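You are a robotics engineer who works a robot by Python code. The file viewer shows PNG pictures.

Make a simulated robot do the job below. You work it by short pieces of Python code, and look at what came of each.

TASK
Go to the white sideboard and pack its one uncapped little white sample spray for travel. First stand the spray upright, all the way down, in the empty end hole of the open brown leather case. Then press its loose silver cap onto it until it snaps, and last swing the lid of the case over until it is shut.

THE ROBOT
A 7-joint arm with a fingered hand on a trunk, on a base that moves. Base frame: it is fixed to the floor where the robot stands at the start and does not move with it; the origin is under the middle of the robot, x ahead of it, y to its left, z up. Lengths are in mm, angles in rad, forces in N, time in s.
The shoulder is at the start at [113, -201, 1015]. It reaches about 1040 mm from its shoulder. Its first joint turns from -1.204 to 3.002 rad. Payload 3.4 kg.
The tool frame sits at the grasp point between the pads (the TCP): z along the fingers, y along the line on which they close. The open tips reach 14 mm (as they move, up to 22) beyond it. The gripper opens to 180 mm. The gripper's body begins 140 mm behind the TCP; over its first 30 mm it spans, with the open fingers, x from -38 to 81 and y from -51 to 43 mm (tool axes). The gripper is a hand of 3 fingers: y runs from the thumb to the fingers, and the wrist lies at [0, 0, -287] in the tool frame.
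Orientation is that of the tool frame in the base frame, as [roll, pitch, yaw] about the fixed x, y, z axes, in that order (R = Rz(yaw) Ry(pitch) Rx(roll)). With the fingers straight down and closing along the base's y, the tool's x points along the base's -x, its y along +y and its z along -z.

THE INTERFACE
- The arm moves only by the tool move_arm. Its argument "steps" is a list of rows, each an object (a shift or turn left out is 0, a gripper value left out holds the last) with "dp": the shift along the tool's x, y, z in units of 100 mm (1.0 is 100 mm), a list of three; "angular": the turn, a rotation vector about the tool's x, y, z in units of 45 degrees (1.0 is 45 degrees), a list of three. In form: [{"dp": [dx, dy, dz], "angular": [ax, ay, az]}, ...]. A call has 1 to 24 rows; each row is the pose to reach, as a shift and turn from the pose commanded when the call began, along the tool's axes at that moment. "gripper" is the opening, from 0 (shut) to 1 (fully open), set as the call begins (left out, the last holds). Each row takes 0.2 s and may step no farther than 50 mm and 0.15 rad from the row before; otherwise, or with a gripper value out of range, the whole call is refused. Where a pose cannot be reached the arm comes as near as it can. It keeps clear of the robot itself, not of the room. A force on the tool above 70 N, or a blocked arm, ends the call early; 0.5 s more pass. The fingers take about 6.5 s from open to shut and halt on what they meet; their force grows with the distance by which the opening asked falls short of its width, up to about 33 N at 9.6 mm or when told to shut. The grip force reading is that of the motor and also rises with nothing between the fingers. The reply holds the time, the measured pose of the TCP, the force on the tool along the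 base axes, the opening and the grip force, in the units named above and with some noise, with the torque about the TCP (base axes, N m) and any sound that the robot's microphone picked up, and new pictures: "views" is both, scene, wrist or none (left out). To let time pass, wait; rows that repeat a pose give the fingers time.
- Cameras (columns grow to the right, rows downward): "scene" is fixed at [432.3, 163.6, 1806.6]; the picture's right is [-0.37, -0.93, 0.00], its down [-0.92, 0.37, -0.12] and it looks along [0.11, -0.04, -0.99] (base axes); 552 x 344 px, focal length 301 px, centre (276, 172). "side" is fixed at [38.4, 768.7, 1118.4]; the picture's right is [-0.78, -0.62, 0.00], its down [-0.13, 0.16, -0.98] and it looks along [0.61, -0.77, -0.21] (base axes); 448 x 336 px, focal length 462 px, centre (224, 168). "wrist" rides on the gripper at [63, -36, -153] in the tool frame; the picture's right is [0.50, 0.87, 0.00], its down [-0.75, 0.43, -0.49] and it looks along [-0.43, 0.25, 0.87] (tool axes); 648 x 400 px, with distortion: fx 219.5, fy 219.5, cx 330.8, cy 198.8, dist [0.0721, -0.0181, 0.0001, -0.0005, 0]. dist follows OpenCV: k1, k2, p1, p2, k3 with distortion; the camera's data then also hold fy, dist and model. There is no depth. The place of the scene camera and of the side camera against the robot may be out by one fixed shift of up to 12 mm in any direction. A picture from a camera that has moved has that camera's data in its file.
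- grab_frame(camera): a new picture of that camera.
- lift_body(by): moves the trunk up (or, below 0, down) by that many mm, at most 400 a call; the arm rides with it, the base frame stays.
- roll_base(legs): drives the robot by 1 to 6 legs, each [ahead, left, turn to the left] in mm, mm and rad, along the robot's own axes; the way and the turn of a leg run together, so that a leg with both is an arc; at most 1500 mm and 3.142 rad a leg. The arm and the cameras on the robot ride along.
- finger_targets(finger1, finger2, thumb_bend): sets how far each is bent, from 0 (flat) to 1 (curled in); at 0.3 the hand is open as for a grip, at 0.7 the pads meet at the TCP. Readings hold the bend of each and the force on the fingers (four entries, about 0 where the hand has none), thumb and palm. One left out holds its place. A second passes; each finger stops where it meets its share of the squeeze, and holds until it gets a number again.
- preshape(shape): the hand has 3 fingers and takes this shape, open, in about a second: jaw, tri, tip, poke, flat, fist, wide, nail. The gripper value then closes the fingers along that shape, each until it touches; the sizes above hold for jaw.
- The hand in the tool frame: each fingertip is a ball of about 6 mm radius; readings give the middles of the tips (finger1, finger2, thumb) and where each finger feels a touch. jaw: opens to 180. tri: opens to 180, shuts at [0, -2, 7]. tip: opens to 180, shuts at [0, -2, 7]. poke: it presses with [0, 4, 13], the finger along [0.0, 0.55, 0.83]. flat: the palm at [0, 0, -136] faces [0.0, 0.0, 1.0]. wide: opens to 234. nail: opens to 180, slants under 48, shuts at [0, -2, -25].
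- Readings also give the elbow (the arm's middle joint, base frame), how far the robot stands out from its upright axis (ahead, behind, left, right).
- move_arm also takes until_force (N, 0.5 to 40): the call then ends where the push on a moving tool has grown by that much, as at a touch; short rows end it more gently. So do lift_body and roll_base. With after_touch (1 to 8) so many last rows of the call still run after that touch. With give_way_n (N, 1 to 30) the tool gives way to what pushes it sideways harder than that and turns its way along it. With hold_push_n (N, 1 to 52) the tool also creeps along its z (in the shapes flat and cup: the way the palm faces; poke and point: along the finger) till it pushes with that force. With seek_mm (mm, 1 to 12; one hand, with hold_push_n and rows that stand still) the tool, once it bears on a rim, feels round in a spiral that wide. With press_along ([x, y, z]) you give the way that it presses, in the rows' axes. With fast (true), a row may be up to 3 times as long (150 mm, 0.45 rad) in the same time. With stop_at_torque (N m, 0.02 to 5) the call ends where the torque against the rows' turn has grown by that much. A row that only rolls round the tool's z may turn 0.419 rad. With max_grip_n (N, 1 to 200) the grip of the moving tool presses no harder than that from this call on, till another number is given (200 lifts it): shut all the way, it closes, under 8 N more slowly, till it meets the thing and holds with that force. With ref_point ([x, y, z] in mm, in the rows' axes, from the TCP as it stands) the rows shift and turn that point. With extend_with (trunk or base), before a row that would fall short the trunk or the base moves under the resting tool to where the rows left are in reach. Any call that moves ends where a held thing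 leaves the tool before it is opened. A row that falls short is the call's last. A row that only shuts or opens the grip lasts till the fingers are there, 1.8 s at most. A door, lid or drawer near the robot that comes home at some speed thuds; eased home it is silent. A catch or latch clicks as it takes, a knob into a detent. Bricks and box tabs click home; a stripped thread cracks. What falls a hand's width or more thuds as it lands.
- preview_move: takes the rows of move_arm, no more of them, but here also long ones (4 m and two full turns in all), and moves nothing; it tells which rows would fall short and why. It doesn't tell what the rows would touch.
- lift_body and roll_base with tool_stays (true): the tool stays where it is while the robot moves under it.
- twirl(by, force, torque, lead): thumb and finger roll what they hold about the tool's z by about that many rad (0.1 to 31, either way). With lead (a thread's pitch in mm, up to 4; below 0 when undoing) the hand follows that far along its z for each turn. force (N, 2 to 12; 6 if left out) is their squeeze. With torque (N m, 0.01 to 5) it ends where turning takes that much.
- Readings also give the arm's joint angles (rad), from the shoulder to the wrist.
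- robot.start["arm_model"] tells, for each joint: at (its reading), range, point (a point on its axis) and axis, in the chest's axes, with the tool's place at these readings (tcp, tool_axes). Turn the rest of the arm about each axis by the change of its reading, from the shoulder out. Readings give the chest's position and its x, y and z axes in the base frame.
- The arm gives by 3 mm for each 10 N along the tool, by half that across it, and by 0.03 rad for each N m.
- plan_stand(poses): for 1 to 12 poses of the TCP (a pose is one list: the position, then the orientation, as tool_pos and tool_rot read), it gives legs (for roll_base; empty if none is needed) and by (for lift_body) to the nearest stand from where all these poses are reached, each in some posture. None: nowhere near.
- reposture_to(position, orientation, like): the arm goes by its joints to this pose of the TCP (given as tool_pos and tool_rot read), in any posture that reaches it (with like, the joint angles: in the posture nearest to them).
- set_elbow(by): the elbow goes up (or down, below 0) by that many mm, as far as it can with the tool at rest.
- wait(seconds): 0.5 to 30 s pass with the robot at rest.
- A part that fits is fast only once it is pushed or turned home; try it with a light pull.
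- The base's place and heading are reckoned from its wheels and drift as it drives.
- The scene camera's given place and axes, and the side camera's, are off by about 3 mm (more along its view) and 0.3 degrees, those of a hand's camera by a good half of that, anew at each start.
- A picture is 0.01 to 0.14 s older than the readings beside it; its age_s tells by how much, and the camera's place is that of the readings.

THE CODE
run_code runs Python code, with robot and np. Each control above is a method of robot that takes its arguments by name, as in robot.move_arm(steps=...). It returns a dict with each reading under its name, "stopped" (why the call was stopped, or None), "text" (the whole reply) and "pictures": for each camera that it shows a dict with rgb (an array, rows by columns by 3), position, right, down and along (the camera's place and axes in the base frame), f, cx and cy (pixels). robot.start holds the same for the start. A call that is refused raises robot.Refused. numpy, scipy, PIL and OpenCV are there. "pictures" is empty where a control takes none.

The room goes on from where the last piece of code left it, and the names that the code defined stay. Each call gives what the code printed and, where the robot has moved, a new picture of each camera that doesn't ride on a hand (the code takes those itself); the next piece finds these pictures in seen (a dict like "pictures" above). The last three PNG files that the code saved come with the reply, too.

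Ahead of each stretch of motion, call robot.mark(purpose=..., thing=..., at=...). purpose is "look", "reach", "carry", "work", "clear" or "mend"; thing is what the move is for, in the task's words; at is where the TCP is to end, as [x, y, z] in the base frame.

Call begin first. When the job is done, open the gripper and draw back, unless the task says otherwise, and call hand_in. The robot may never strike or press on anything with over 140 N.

Request:
begin()

```text
The code runs in /workdir/runs/start0.
time: 0.0
tool_pos: [484.0, -202.3, 1112.5]
tool_rot: [-3.141, -0.002, -3.141]
force: [-0.1, -0.9, -0.2]
ft_torque: [0.03, 0.0, 0.0]
width: 180.0
finger_force: 0.0
shape: jaw
bend: [0.3, 0.3, 0.3]
finger forces: [0.0, 0.1, 0.0, 0.1, 0.0, 0.0]
fingertips: [[83.0, 47.9, 6.9], [-83.0, 47.9, 6.9], [-0.2, -95.8, 7.5]]
joint angles: [2.775, 0.808, -1.768, 1.571, -0.944, 2.011, 2.414]
elbow: [299.9, -456.9, 1237.5]
trunk travel left (down, up): [-127.0, 415.0]
robot x, y, heading: [1.2, 0.1, 0.003]
stands out: [591.0, 255.0, 235.0, 541.0]
chest position: [99.1, -4.1, 1021.0]
chest axes: [[0.9484, 0.0014, -0.3171], [0.0, 1.0, 0.0044], [0.3171, -0.0042, 0.9484]]
at 0 s; pictures: scene, side
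```

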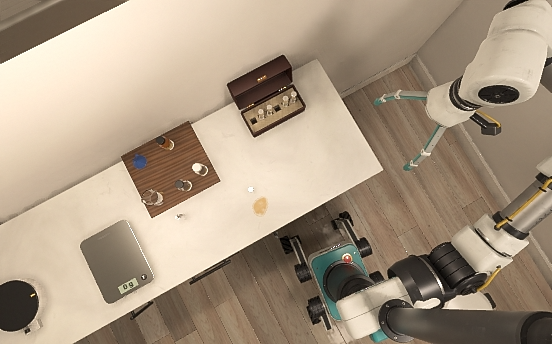

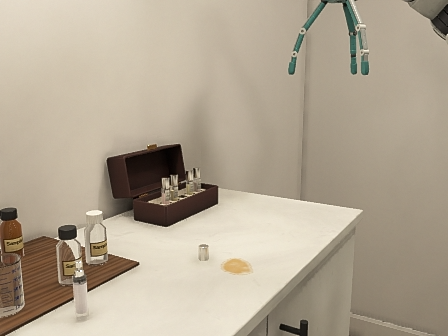

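```python
from PIL import Image
import cv2, json
S=robot.start
print(S.keys())
for k,v in S['pictures'].items():
    print(k,{a:(b if a!='rgb' else b.shape) for a,b in v.items()})
print(S['arm_model'])
def up(rgb,box,s,name):
    x0,y0,x1,y1=box
    im=Image.fromarray(rgb[y0:y1,x0:x1]).resize(((x1-x0)*s,(y1-y0)*s),Image.BICUBIC); im.save(name)
up(S['pictures']['scene']['rgb'],(100,30,360,250),5,'a.png')
up(S['pictures']['side']['rgb'],(0,120,280,336),5,'b.png')
w=robot.grab_frame(camera='wrist')
print({a:(b if a!='rgb' else b.shape) for a,b in w['pictures']['wrist'].items()})
up(w['pictures']['wrist']['rgb'],(0,0,648,400),2,'c.png')
```

```text
dict_keys(['stopped', 'text', 'time', 'tool_pos', 'tool_rot', 'force', 'ft_torque', 'width', 'finger_force', 'shape', 'bend', 'finger forces', 'fingertips', 'joint angles', 'elbow', 'trunk travel left (down, up)', 'robot x, y, heading', 'stands out', 'chest position', 'chest axes', 'pictures', 'arm_model'])
scene {'position': array([ 432.3,  163.6, 1806.6]), 'right': array([-0.3716, -0.9284,  0.    ]), 'down': array([-0.922 ,  0.3691, -0.1171]), 'along': array([ 0.1088, -0.0435, -0.9931]), 'f': 301.3, 'cx': 276.0, 'cy': 172.0, 'age_s': 0.019, 'rgb': (344, 552, 3)}
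wrist {'position': array([ 421.9, -237.5, 1265.8]), 'right': array([-5.003e-01,  8.659e-01,  6.000e-04]), 'down': array([0.754 , 0.4354, 0.4919]), 'along': array([ 0.4257,  0.2465, -0.8706]), 'f': 219.5, 'cx': 330.8, 'cy': 198.8, 'fy': 219.5, 'dist': array([ 0.0721, -0.0181,  0.0001, -0.0005,  0.    ]), 'model': 'radial', 'age_s': 0.041, 'rgb': (400, 648, 3)}
side {'position': array([  38.4,  768.7, 1118.4]), 'right': array([-0.782 , -0.6233,  0.    ]), 'down': array([-0.1281,  0.1607, -0.9787]), 'along': array([ 0.61  , -0.7653, -0.2055]), 'f': 461.6, 'cx': 224.0, 'cy': 168.0, 'age_s': 0.044, 'rgb': (336, 448, 3)}
{'at': [2.77507, 0.80861, -1.76889, 1.57062, -0.94422, 2.00992, 2.41309], 'range': [[-1.15192, 2.96706], [-0.40143, 2.56563], [-2.56563, 2.56563], [0.03491, 2.51327], [-2.86234, 2.86234], [-2.00713, 2.00713], [-3.00197, 3.00197]], 'point': [[15.2, -121.6, 0.1], [15.1, -196.5, 0.4], [43.3, -279.7, 75.3], [122.9, -452.1, 269.0], [180.3, -398.1, 357.0], [238.8, -190.0, 483.5], [256.5, -190.4, 431.4]], 'axis': [[-0.0014, -1.0, 0.0042], [0.9352, -0.0028, -0.3542], [0.2436, -0.7209, 0.6488], [-0.8663, 0.1391, 0.4798], [0.4362, 0.6788, 0.5907], [-0.7052, 0.6657, -0.2442], [0.3204, -0.008, -0.9472]], 'slides': [False, False, False, False, False, False, False], 'tcp': [330.9, -192.3, 211.4], 'tool_axes': [[-0.9473, -0.0001, -0.3205], [0.0025, 1.0, -0.0076], [0.3204, -0.008, -0.9472]]}
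{'position': array([ 421.9, -237.5, 1265.8]), 'right': array([-5.003e-01,  8.659e-01,  6.000e-04]), 'down': array([0.754 , 0.4354, 0.4919]), 'along': array([ 0.4257,  0.2465, -0.8706]), 'f': 219.5, 'cx': 330.8, 'cy': 198.8, 'fy': 219.5, 'dist': array([ 0.0721, -0.0181,  0.0001, -0.0005,  0.    ]), 'model': 'radial', 'age_s': 0.041, 'rgb': (400, 648, 3)}
at 0 s; pictures: a.png, b.png, c.png
```

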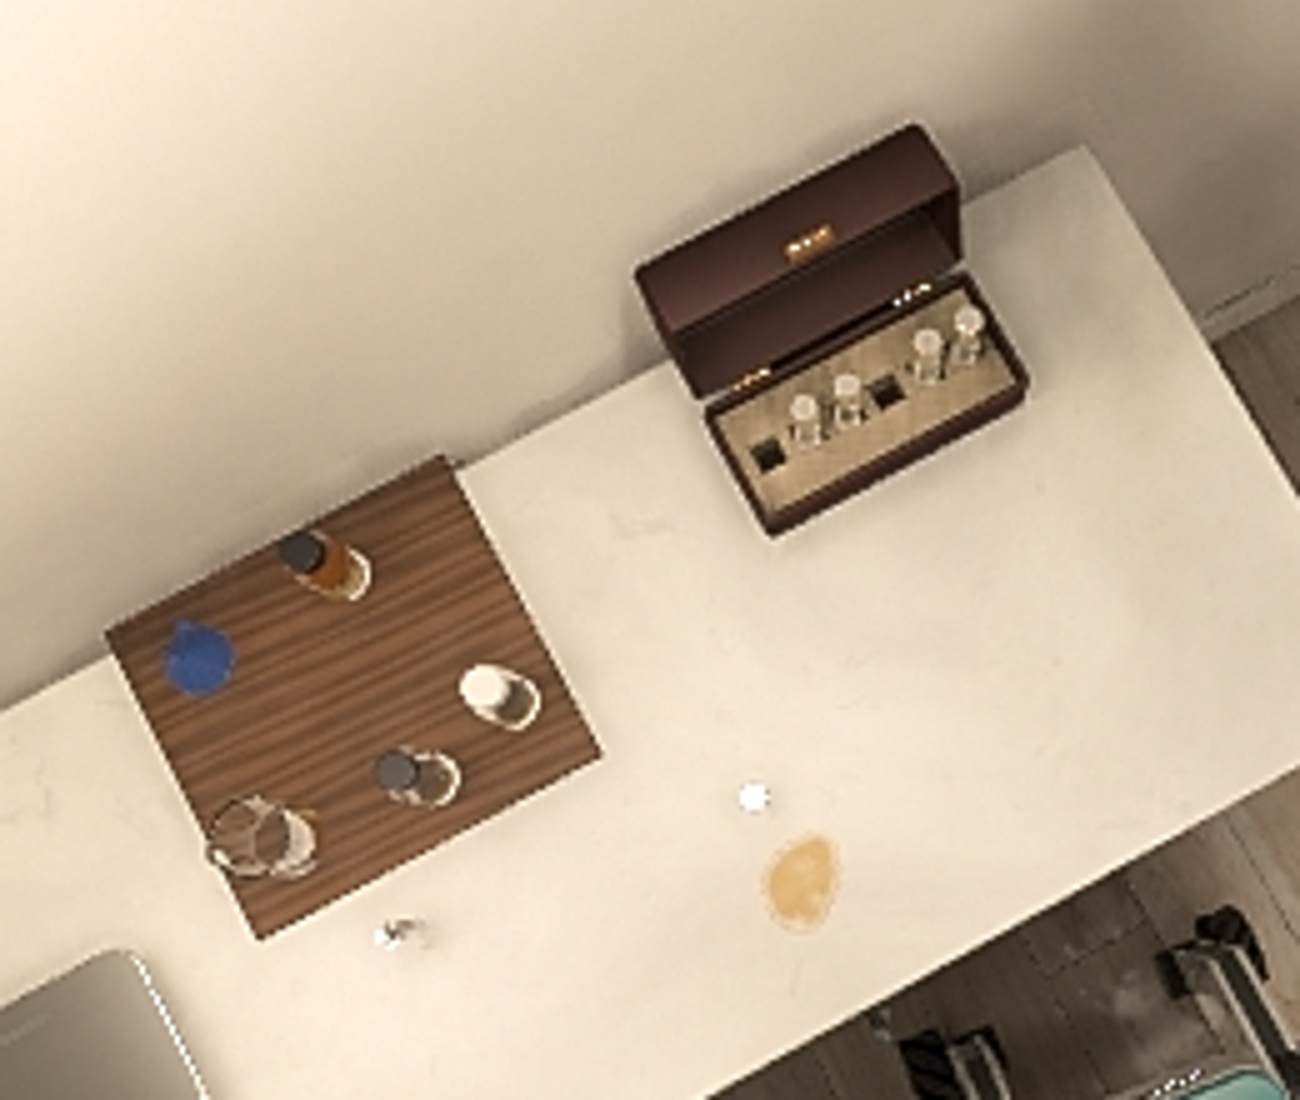

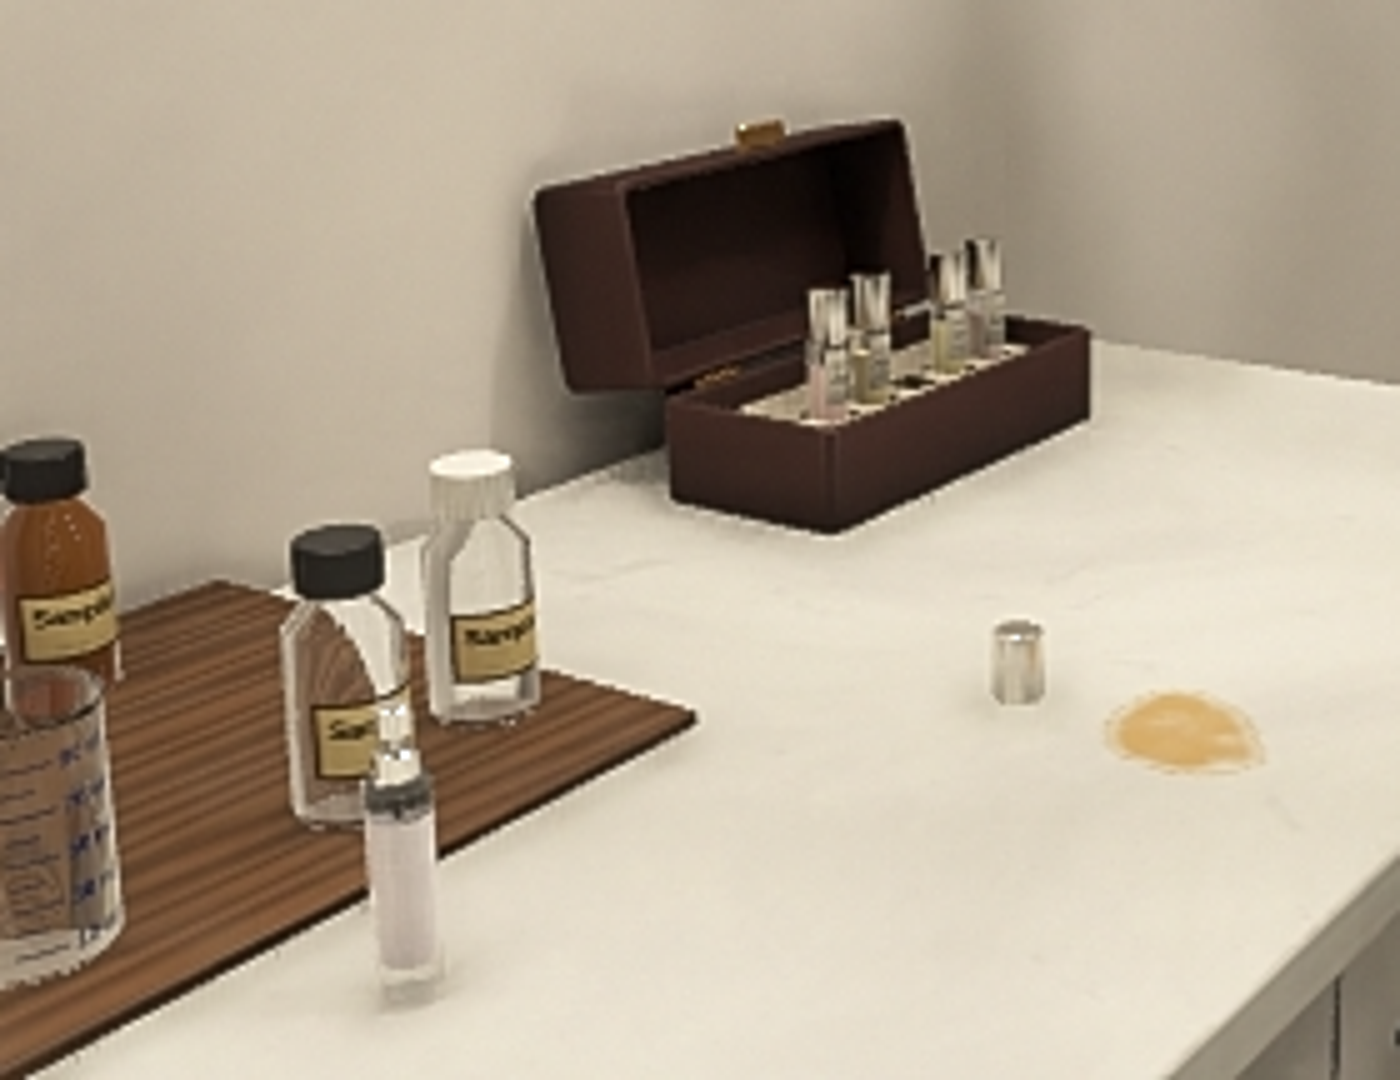

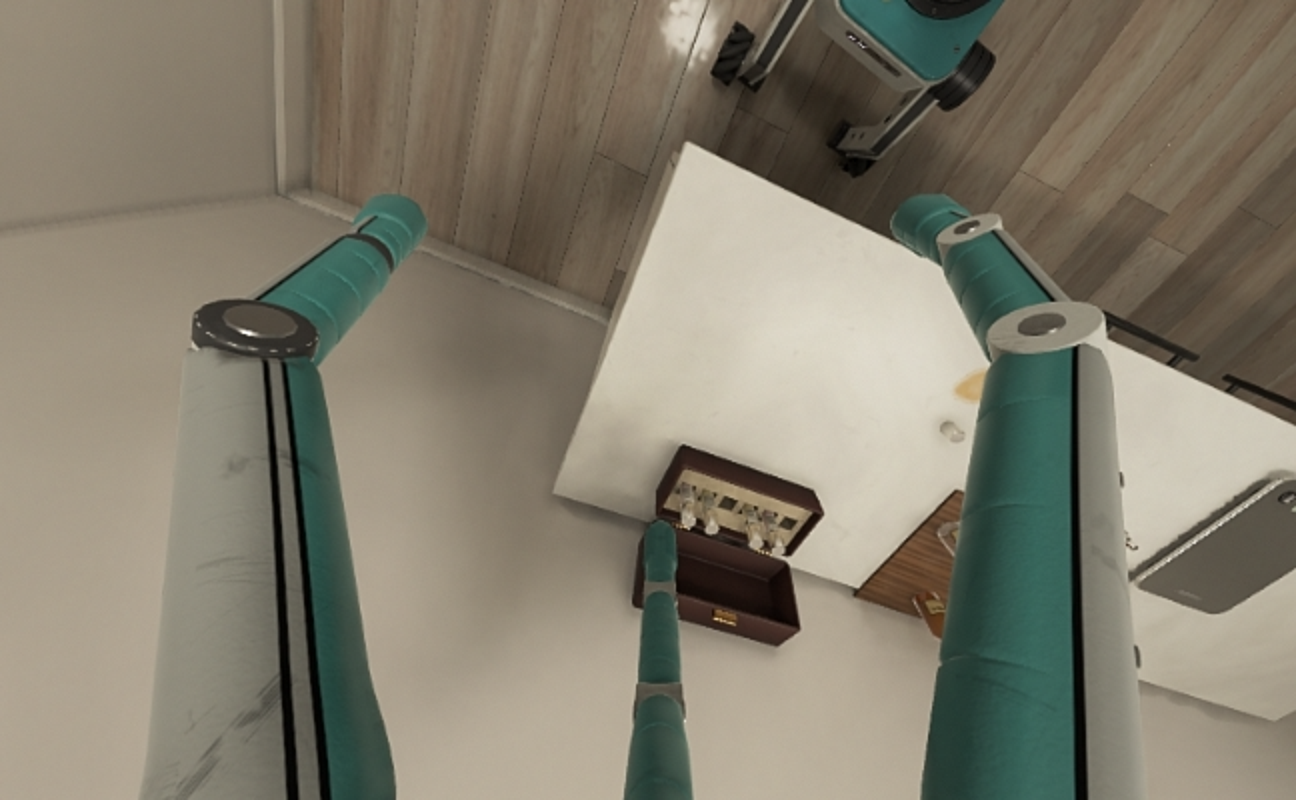

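```python
from scipy.spatial.transform import Rotation as Rot
np.set_printoptions(precision=2,suppress=True,linewidth=150)
def avg(cam,n=8):
    ims=[];P=None
    for i in range(n):
        P=robot.grab_frame(camera=cam)['pictures'][cam]; ims.append(P['rgb'].astype(float))
        if i==0: acc={k:[np.array(P[k])] for k in ('position','right','down','along')}
        else:
            for k in acc: acc[k].append(np.array(P[k]))
    P=dict(P); P['rgb']=np.clip(np.mean(ims,0)+.5,0,255).astype(np.uint8)
    for k in acc: P[k]=np.mean(acc[k],0)
    return P
def ray(P,u,v):
    if 'dist' in P:
        K=np.array([[P['f'],0,P['cx']],[0,P['fy'],P['cy']],[0,0,1]])
        x,y=cv2.undistortPointsIter(np.array([[[u,v]]],float),K,np.array(P['dist'],float),None,None,(3,100,1e-9))[0,0]
    else: x,y=(u-P['cx'])/P['f'],(v-P['cy'])/P['f']
    d=x*P['right']+y*P['down']+P['along']
    return np.array(P['position'],float),d/np.linalg.norm(d)
def proj(P,X):
    d=np.array(X,float)-P['position']; x,y=d@P['right']/(d@P['along']),d@P['down']/(d@P['along'])
    if 'dist' in P:
        k1,k2,p1,p2,k3=P['dist']; r2=x*x+y*y; s=1+k1*r2+k2*r2*r2+k3*r2**3
        x,y=x*s+2*p1*x*y+p2*(r2+2*x*x),y*s+p1*(r2+2*y*y)+2*p2*x*y
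    return np.array([P['cx']+P['f']*x,P['cy']+P['f']*y])
def tri(*obs):
    A=np.zeros((3,3));b=np.zeros(3);rs=[]
    for P,u,v in obs:
        o,d=ray(P,u,v);M=np.eye(3)-np.outer(d,d);A+=M;b+=M@o;rs.append((o,M))
    X=np.linalg.solve(A,b)
    return X,[round(float(np.linalg.norm(M@(X-o))),1) for o,M in rs]
def onz(P,u,v,z):
    o,d=ray(P,u,v); return o+d*(z-o[2])/d[2]
from PIL import ImageDraw
def zoom(P,box,s,name,step=10,marks=(),gain=None):
    x0,y0,x1,y1=box
    a=P['rgb'][y0:y1,x0:x1]
    if gain is not None: a=(255*np.clip((a/255.-gain[0])/(gain[1]-gain[0]),0,1)**gain[2]).astype(np.uint8)
    im=Image.fromarray(a).resize(((x1-x0)*s,(y1-y0)*s),Image.BICUBIC); d=ImageDraw.Draw(im)
    # pixel coords: index of pixel centre
    for x in range((x0//step+1)*step,x1,step):
        X=(x-x0+.5)*s; d.line([(X,0),(X,8)],fill=(255,0,0)); d.text((X+2,8),str(x),fill=(255,0,0))
    for y in range((y0//step+1)*step,y1,step):
        Y=(y-y0+.5)*s; d.line([(0,Y),(8,Y)],fill=(255,0,0)); d.text((10,Y-5),str(y),fill=(255,0,0))
    for m in marks:
        u,v=(proj(P,m) if len(m)==3 else m); X=(u-x0+.5)*s;Y=(v-y0+.5)*s
        d.line([(X-5,Y),(X+5,Y)],fill=(0,200,255)); d.line([(X,Y-5),(X,Y+5)],fill=(0,200,255))
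    im.save(name)
sc0=avg('scene');sd0=avg('side');w0=avg('wrist')
print(robot.grab_frame(camera='side')['time'])
zoom(sc0,(215,45,325,145),11,'a.png')
zoom(sd0,(100,135,230,235),10,'b.png')
zoom(w0,(305,210,425,330),9,'c.png')
```

```text
Traceback (most recent call last):
  File "code2", line 51, in <module>
    print(robot.grab_frame(camera='side')['time'])
          ~~~~~~~~~~~~~~~~~~~~~~~~~~~~~~~^^^^^^^^
KeyError: 'time'
at 0 s; pictures: none, as the robot has not moved
```

```python
zoom(sc0,(215,45,325,145),11,'a.png')
zoom(sd0,(100,135,230,235),10,'b.png')
zoom(w0,(305,210,425,330),9,'c.png')
```

```text
at 0 s; pictures: a.png, b.png, c.png
```

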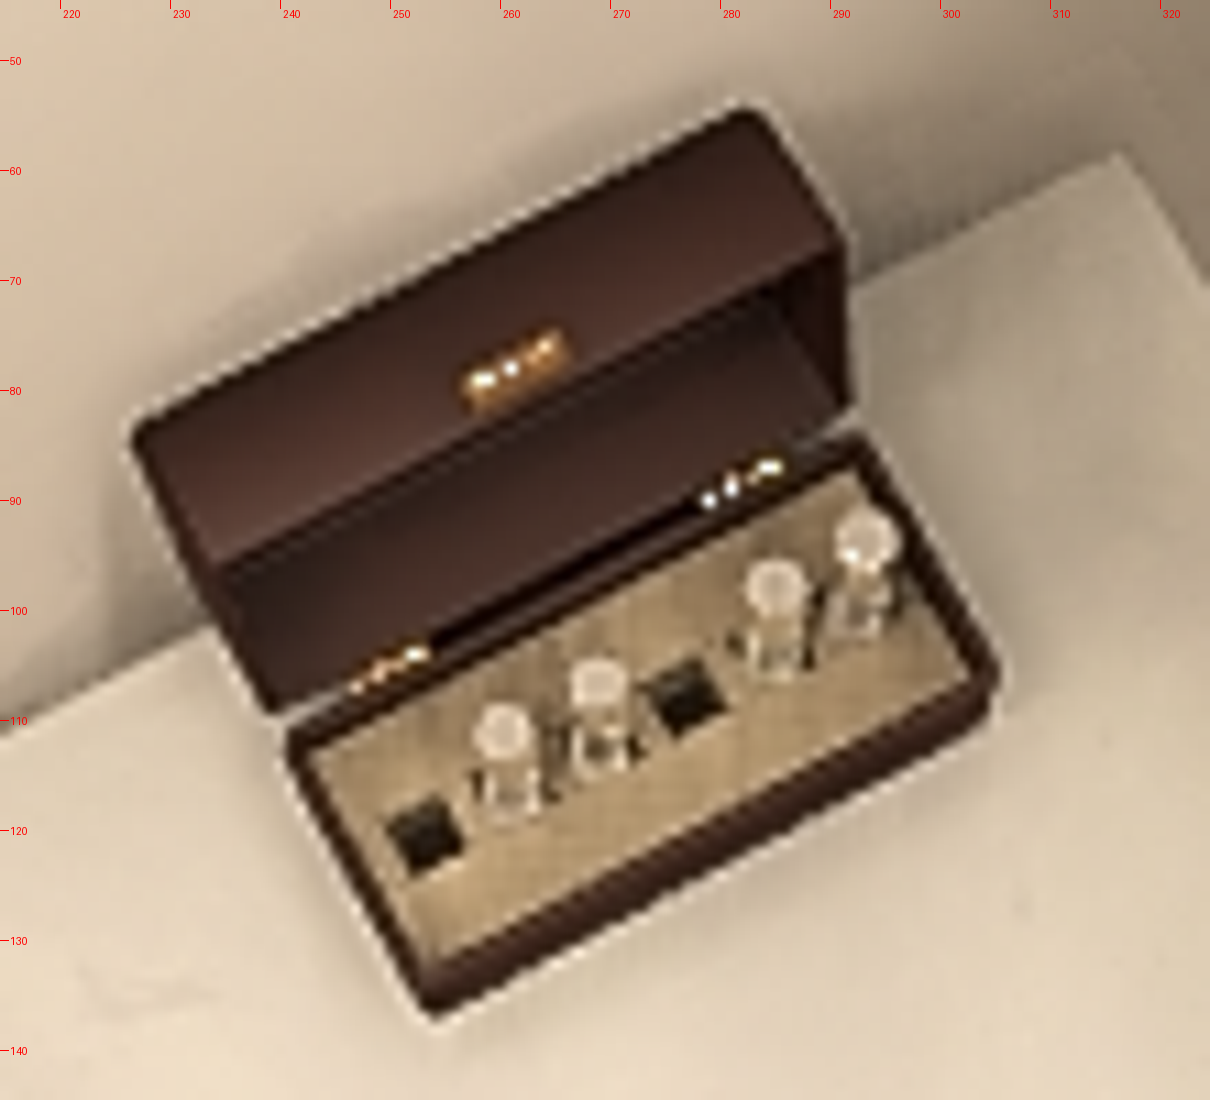

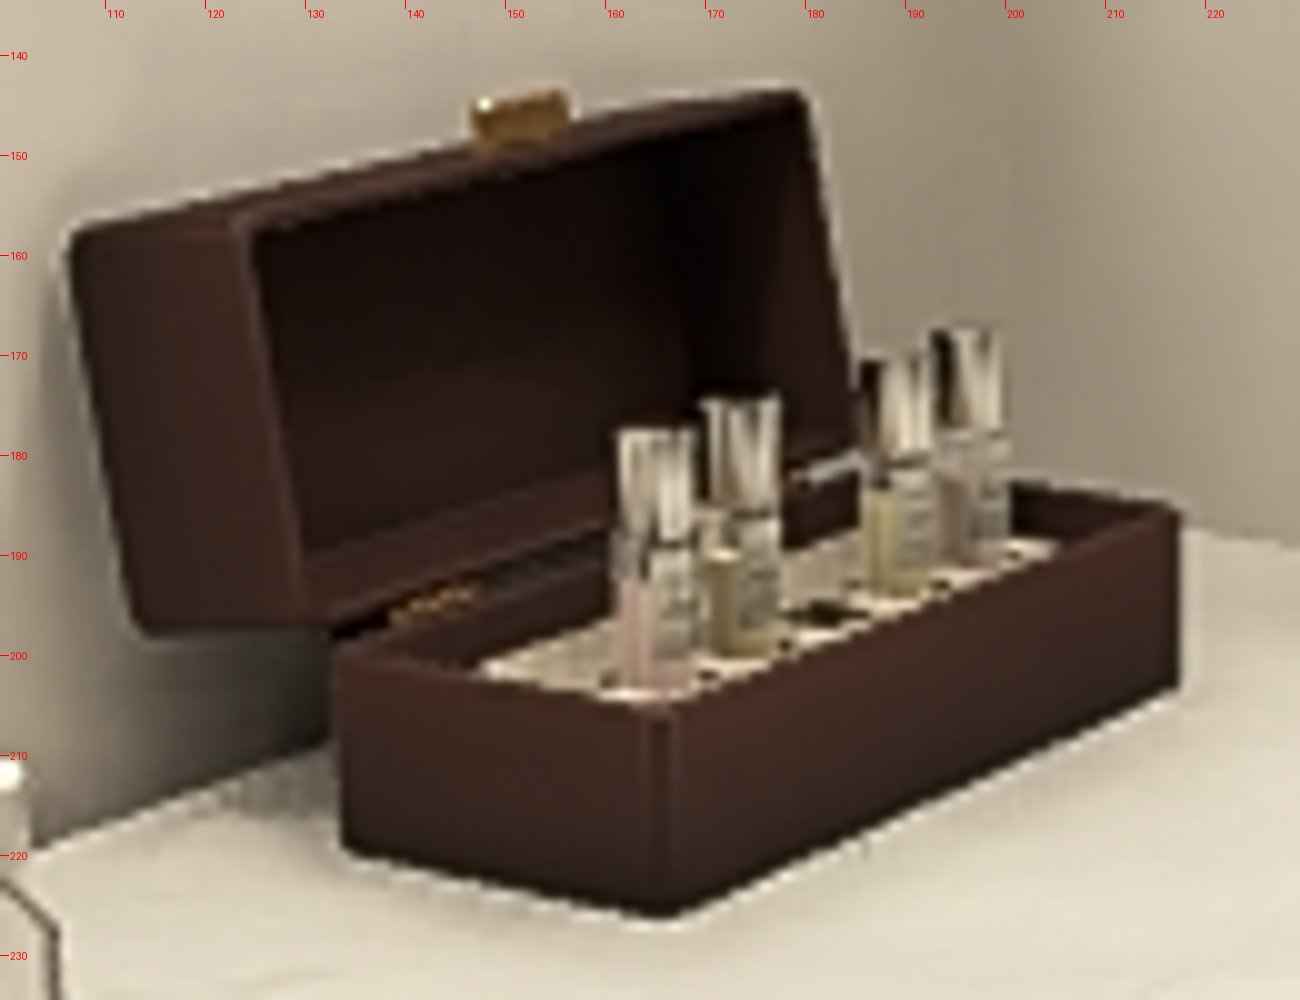

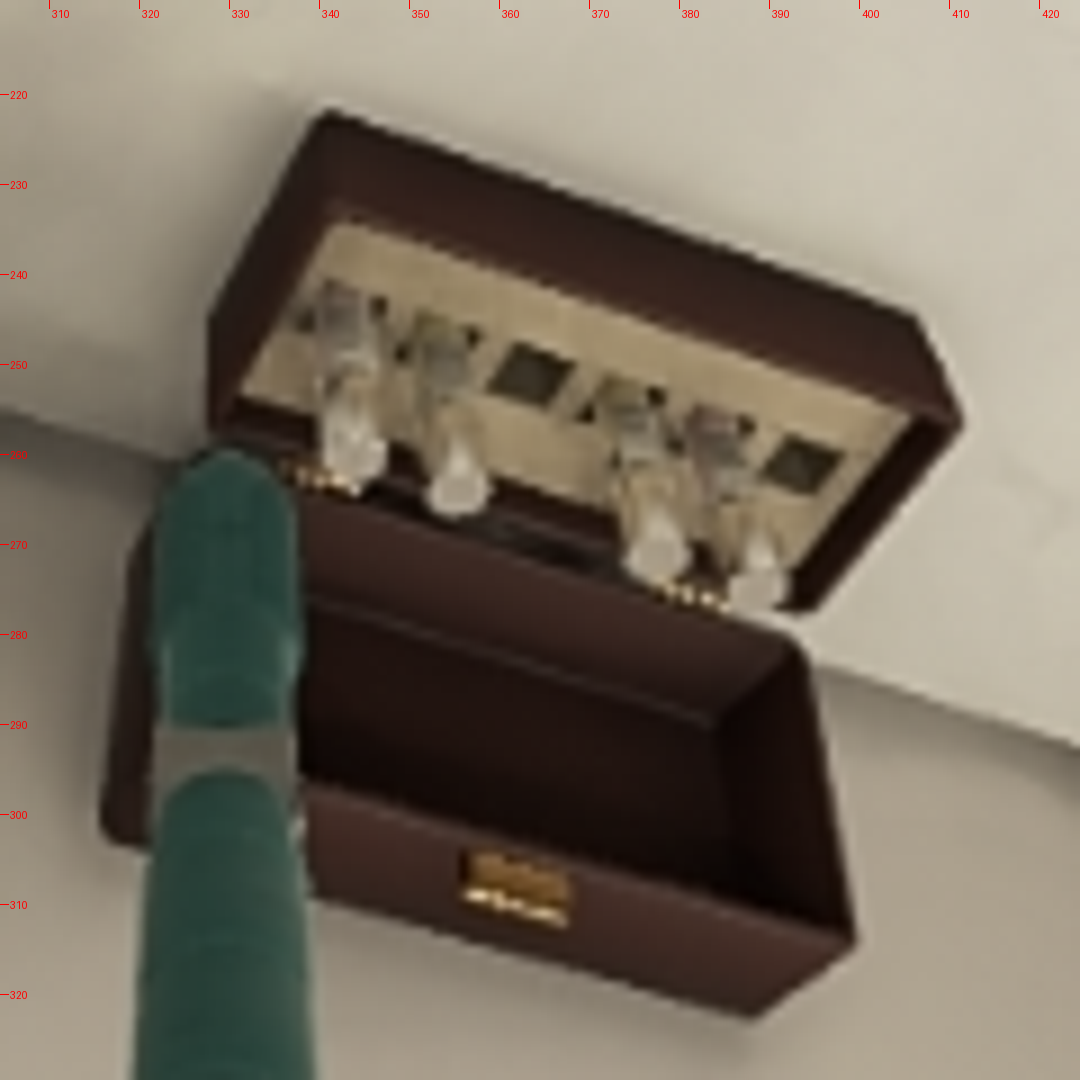

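```python
zoom(sc0,(160,150,280,235),10,'a.png')
zoom(sd0,(50,230,230,330),8,'b.png')
zoom(w0,(450,180,610,320),8,'c.png')
def Z(box,s):
    return lambda X,Y:(box[0]+X/s-.5,box[1]+Y/s-.5)
a=Z((215,45),11);b=Z((100,135),10);c=Z((305,210),9)
pts={
'FL bottom':(a(435,1021),b(665,921),c(917,315)),
'FR bottom':(a(990,714),b(1181,688),c(325,107)),
'FR top':(a(1001,672),b(1183,510),None),
'FL top':(a(425,985),b(660,712),c(965,425)),
'BL top':(a(284,740),b(332,645),c(808,614)),
'cap2':(a(503,731),b(657,430),c(757,586)),
'cap3':(a(598,684),b(742,399),c(657,553)),
'cap5':(a(776,587),b(895,358),c(456,490)),
'cap6':(a(866,540),b(966,331),c(355,457)),
'hole1':(a(425,835),None,c(802,464)),
'hole4':(a(686,698),b(825,614),c(531,373)),
'lid rimL':(a(208,570),b(238,222),c(858,942)),
'lid topL':(a(128,433),b(68,232),c(755,1021)),
'lid rimR':(a(848,243),b(805,90),None),
'lid topR':(a(752,103),None,c(103,838)),
'clasp':(a(515,365),b(523,97),c(517,905)),
}
for k,(p,q,r) in pts.items():
    s=k+': '
    if p and q: s+=' sc-sd %s %s'%tri((sc0,*p),(sd0,*q))
    if p and r: s+=' sc-w %s %s'%tri((sc0,*p),(w0,*r))
    if q and r: s+=' sd-w %s %s'%tri((sd0,*q),(w0,*r))
    print(s)
```

```text
FL bottom:  sc-sd [680.26 146.75 811.18] [2.7, 2.7] sc-w [676.86 146.25 797.58] [4.8, 4.8] sd-w [675.34 146.78 806.81] [8.3, 8.3]
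FR bottom:  sc-sd [706.67 -48.87 810.82] [2.2, 2.2] sc-w [703.33 -50.36 796.33] [5.9, 5.9] sd-w [699.87 -47.8  807.2 ] [8.5, 8.5]
FR top:  sc-sd [705.09 -47.5  854.9 ] [2.0, 2.0]
FL top:  sc-sd [680.57 146.34 854.81] [2.6, 2.6] sc-w [676.99 145.89 843.61] [4.6, 4.6] sd-w [675.73 147.32 850.81] [7.6, 7.6]
BL top:  sc-sd [764.83 158.49 856.42] [2.9, 2.9] sc-w [763.72 158.23 840.08] [4.7, 4.7] sd-w [760.61 158.45 850.65] [9.1, 9.1]
cap2:  sc-sd [729.19  99.38 897.22] [1.7, 1.7] sc-w [727.78  99.31 883.54] [4.7, 4.7] sd-w [724.33  99.7  892.45] [7.6, 7.6]
cap3:  sc-sd [732.17  69.87 898.28] [2.4, 2.4] sc-w [731.04  68.78 883.48] [4.3, 4.3] sd-w [728.25  69.59 892.95] [8.2, 8.2]
cap5:  sc-sd [740.47  12.07 896.59] [2.4, 2.4] sc-w [739.72  10.23 882.12] [4.0, 4.0] sd-w [737.01  11.54 891.49] [7.8, 7.8]
cap6:  sc-sd [743.79 -16.49 897.76] [2.9, 2.9] sc-w [743.27 -19.19 881.92] [4.0, 4.0] sd-w [740.64 -17.48 892.16] [8.5, 8.5]
hole1:  sc-w [724.   129.12 827.52] [5.2, 5.2]
hole4:  sc-sd [736.36  41.06 843.09] [2.3, 2.3] sc-w [735.35  39.65 826.53] [4.6, 4.6] sd-w [731.91  40.23 837.92] [8.5, 8.5]
lid rimL:  sc-sd [786.05 161.15 944.08] [2.8, 2.8] sc-w [784.68 161.26 931.07] [4.8, 4.8] sd-w [781.59 162.87 938.71] [8.0, 8.0]
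lid topL:  sc-sd [833.54 167.86 937.29] [3.1, 3.1] sc-w [834.08 167.34 923.67] [3.5, 3.5] sd-w [831.46 168.35 931.66] [7.8, 7.8]
lid rimR:  sc-sd [808.29 -33.09 946.  ] [4.4, 4.4]
lid topR:  sc-w [860.08 -29.15 922.52] [3.8, 3.8]
clasp:  sc-sd [803.81  64.46 956.75] [3.0, 3.0] sc-w [803.81  63.11 943.15] [3.9, 3.9] sd-w [801.17  64.98 951.03] [7.9, 7.9]
at 0 s; pictures: a.png, b.png, c.png
```

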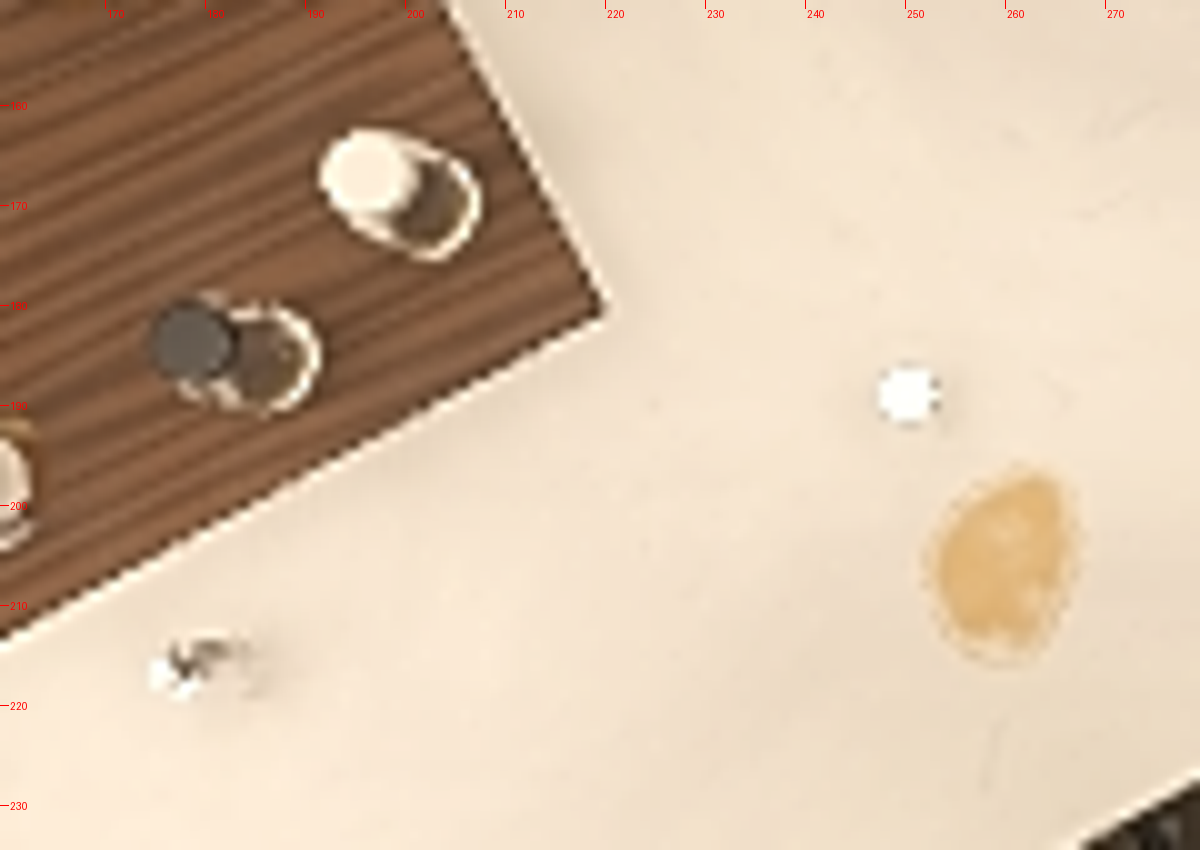

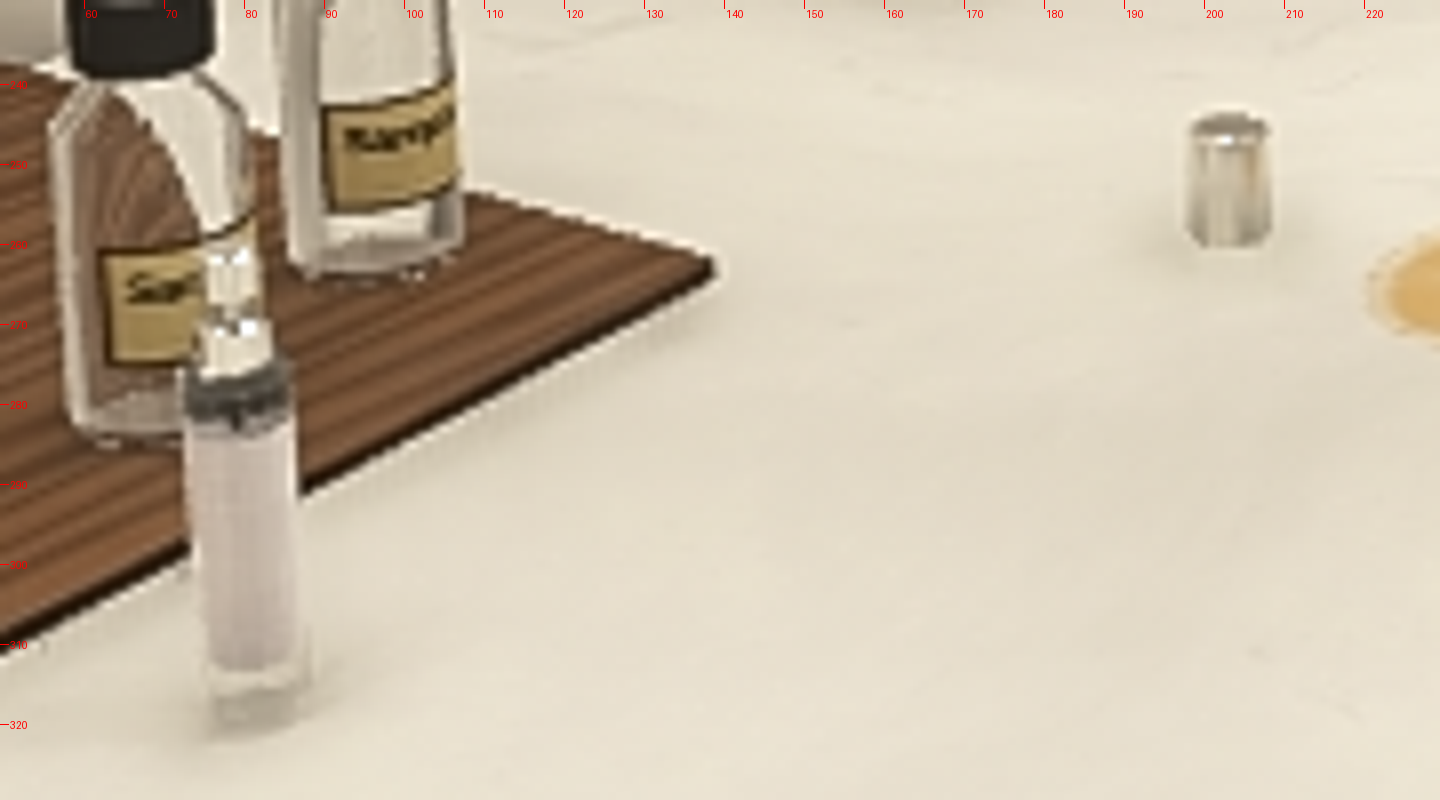

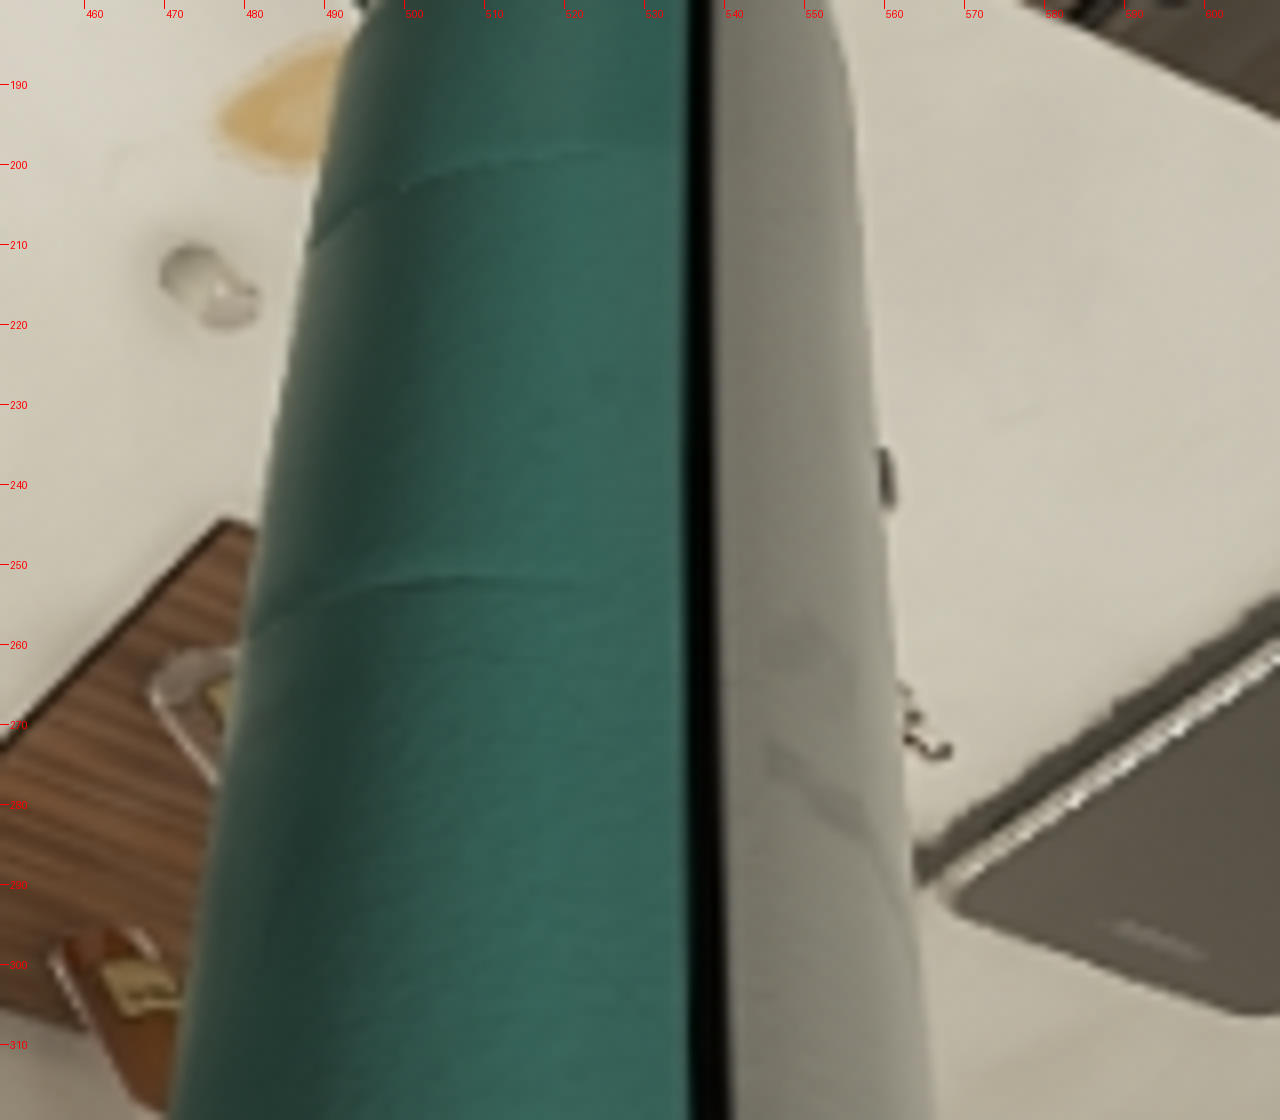

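```python
def Rm(r): return Rot.from_euler('xyz',r['tool_rot']).as_matrix()
def tips(r): return np.array(r['tool_pos'])+np.array(r['fingertips'])@Rm(r).T
T0=tips(S);print(T0)
zoom(sc0,(360,75,450,185),10,'a.png',marks=T0)
zoom(sd0,(275,10,385,90),11,'b.png',marks=T0)
zoom(w0,(150,50,500,300),4,'c.png',marks=T0)
a2=Z((160,150),10);b2=Z((50,230),8);c2=Z((450,180),8)
print('cap top',tri((sc0,*a2(908,394)),(sd0,*b2(1229,125))),tri((sc0,*a2(908,394)),(w0,*c2(230,307))))
print('spray top',tri((sc0,*a2(168,676)),(sd0,*b2(230,250))))
print('tray corner',tri((sc0,*a2(607,308)),(sd0,*b2(716,262))))
```

```text
[[ 400.96 -154.45 1105.74]
 [ 566.96 -154.35 1105.41]
 [ 484.24 -298.1  1105.06]]
cap top (array([519.63, 219.22, 833.16]), [1.1, 1.1]) (array([514.61, 219.83, 819.69]), [5.3, 5.3])
spray top (array([519.14, 456.27, 884.61]), [2.0, 2.0])
tray corner (array([585.14, 302.85, 813.07]), [1.4, 1.4])
at 0 s; pictures: a.png, b.png, c.png
```

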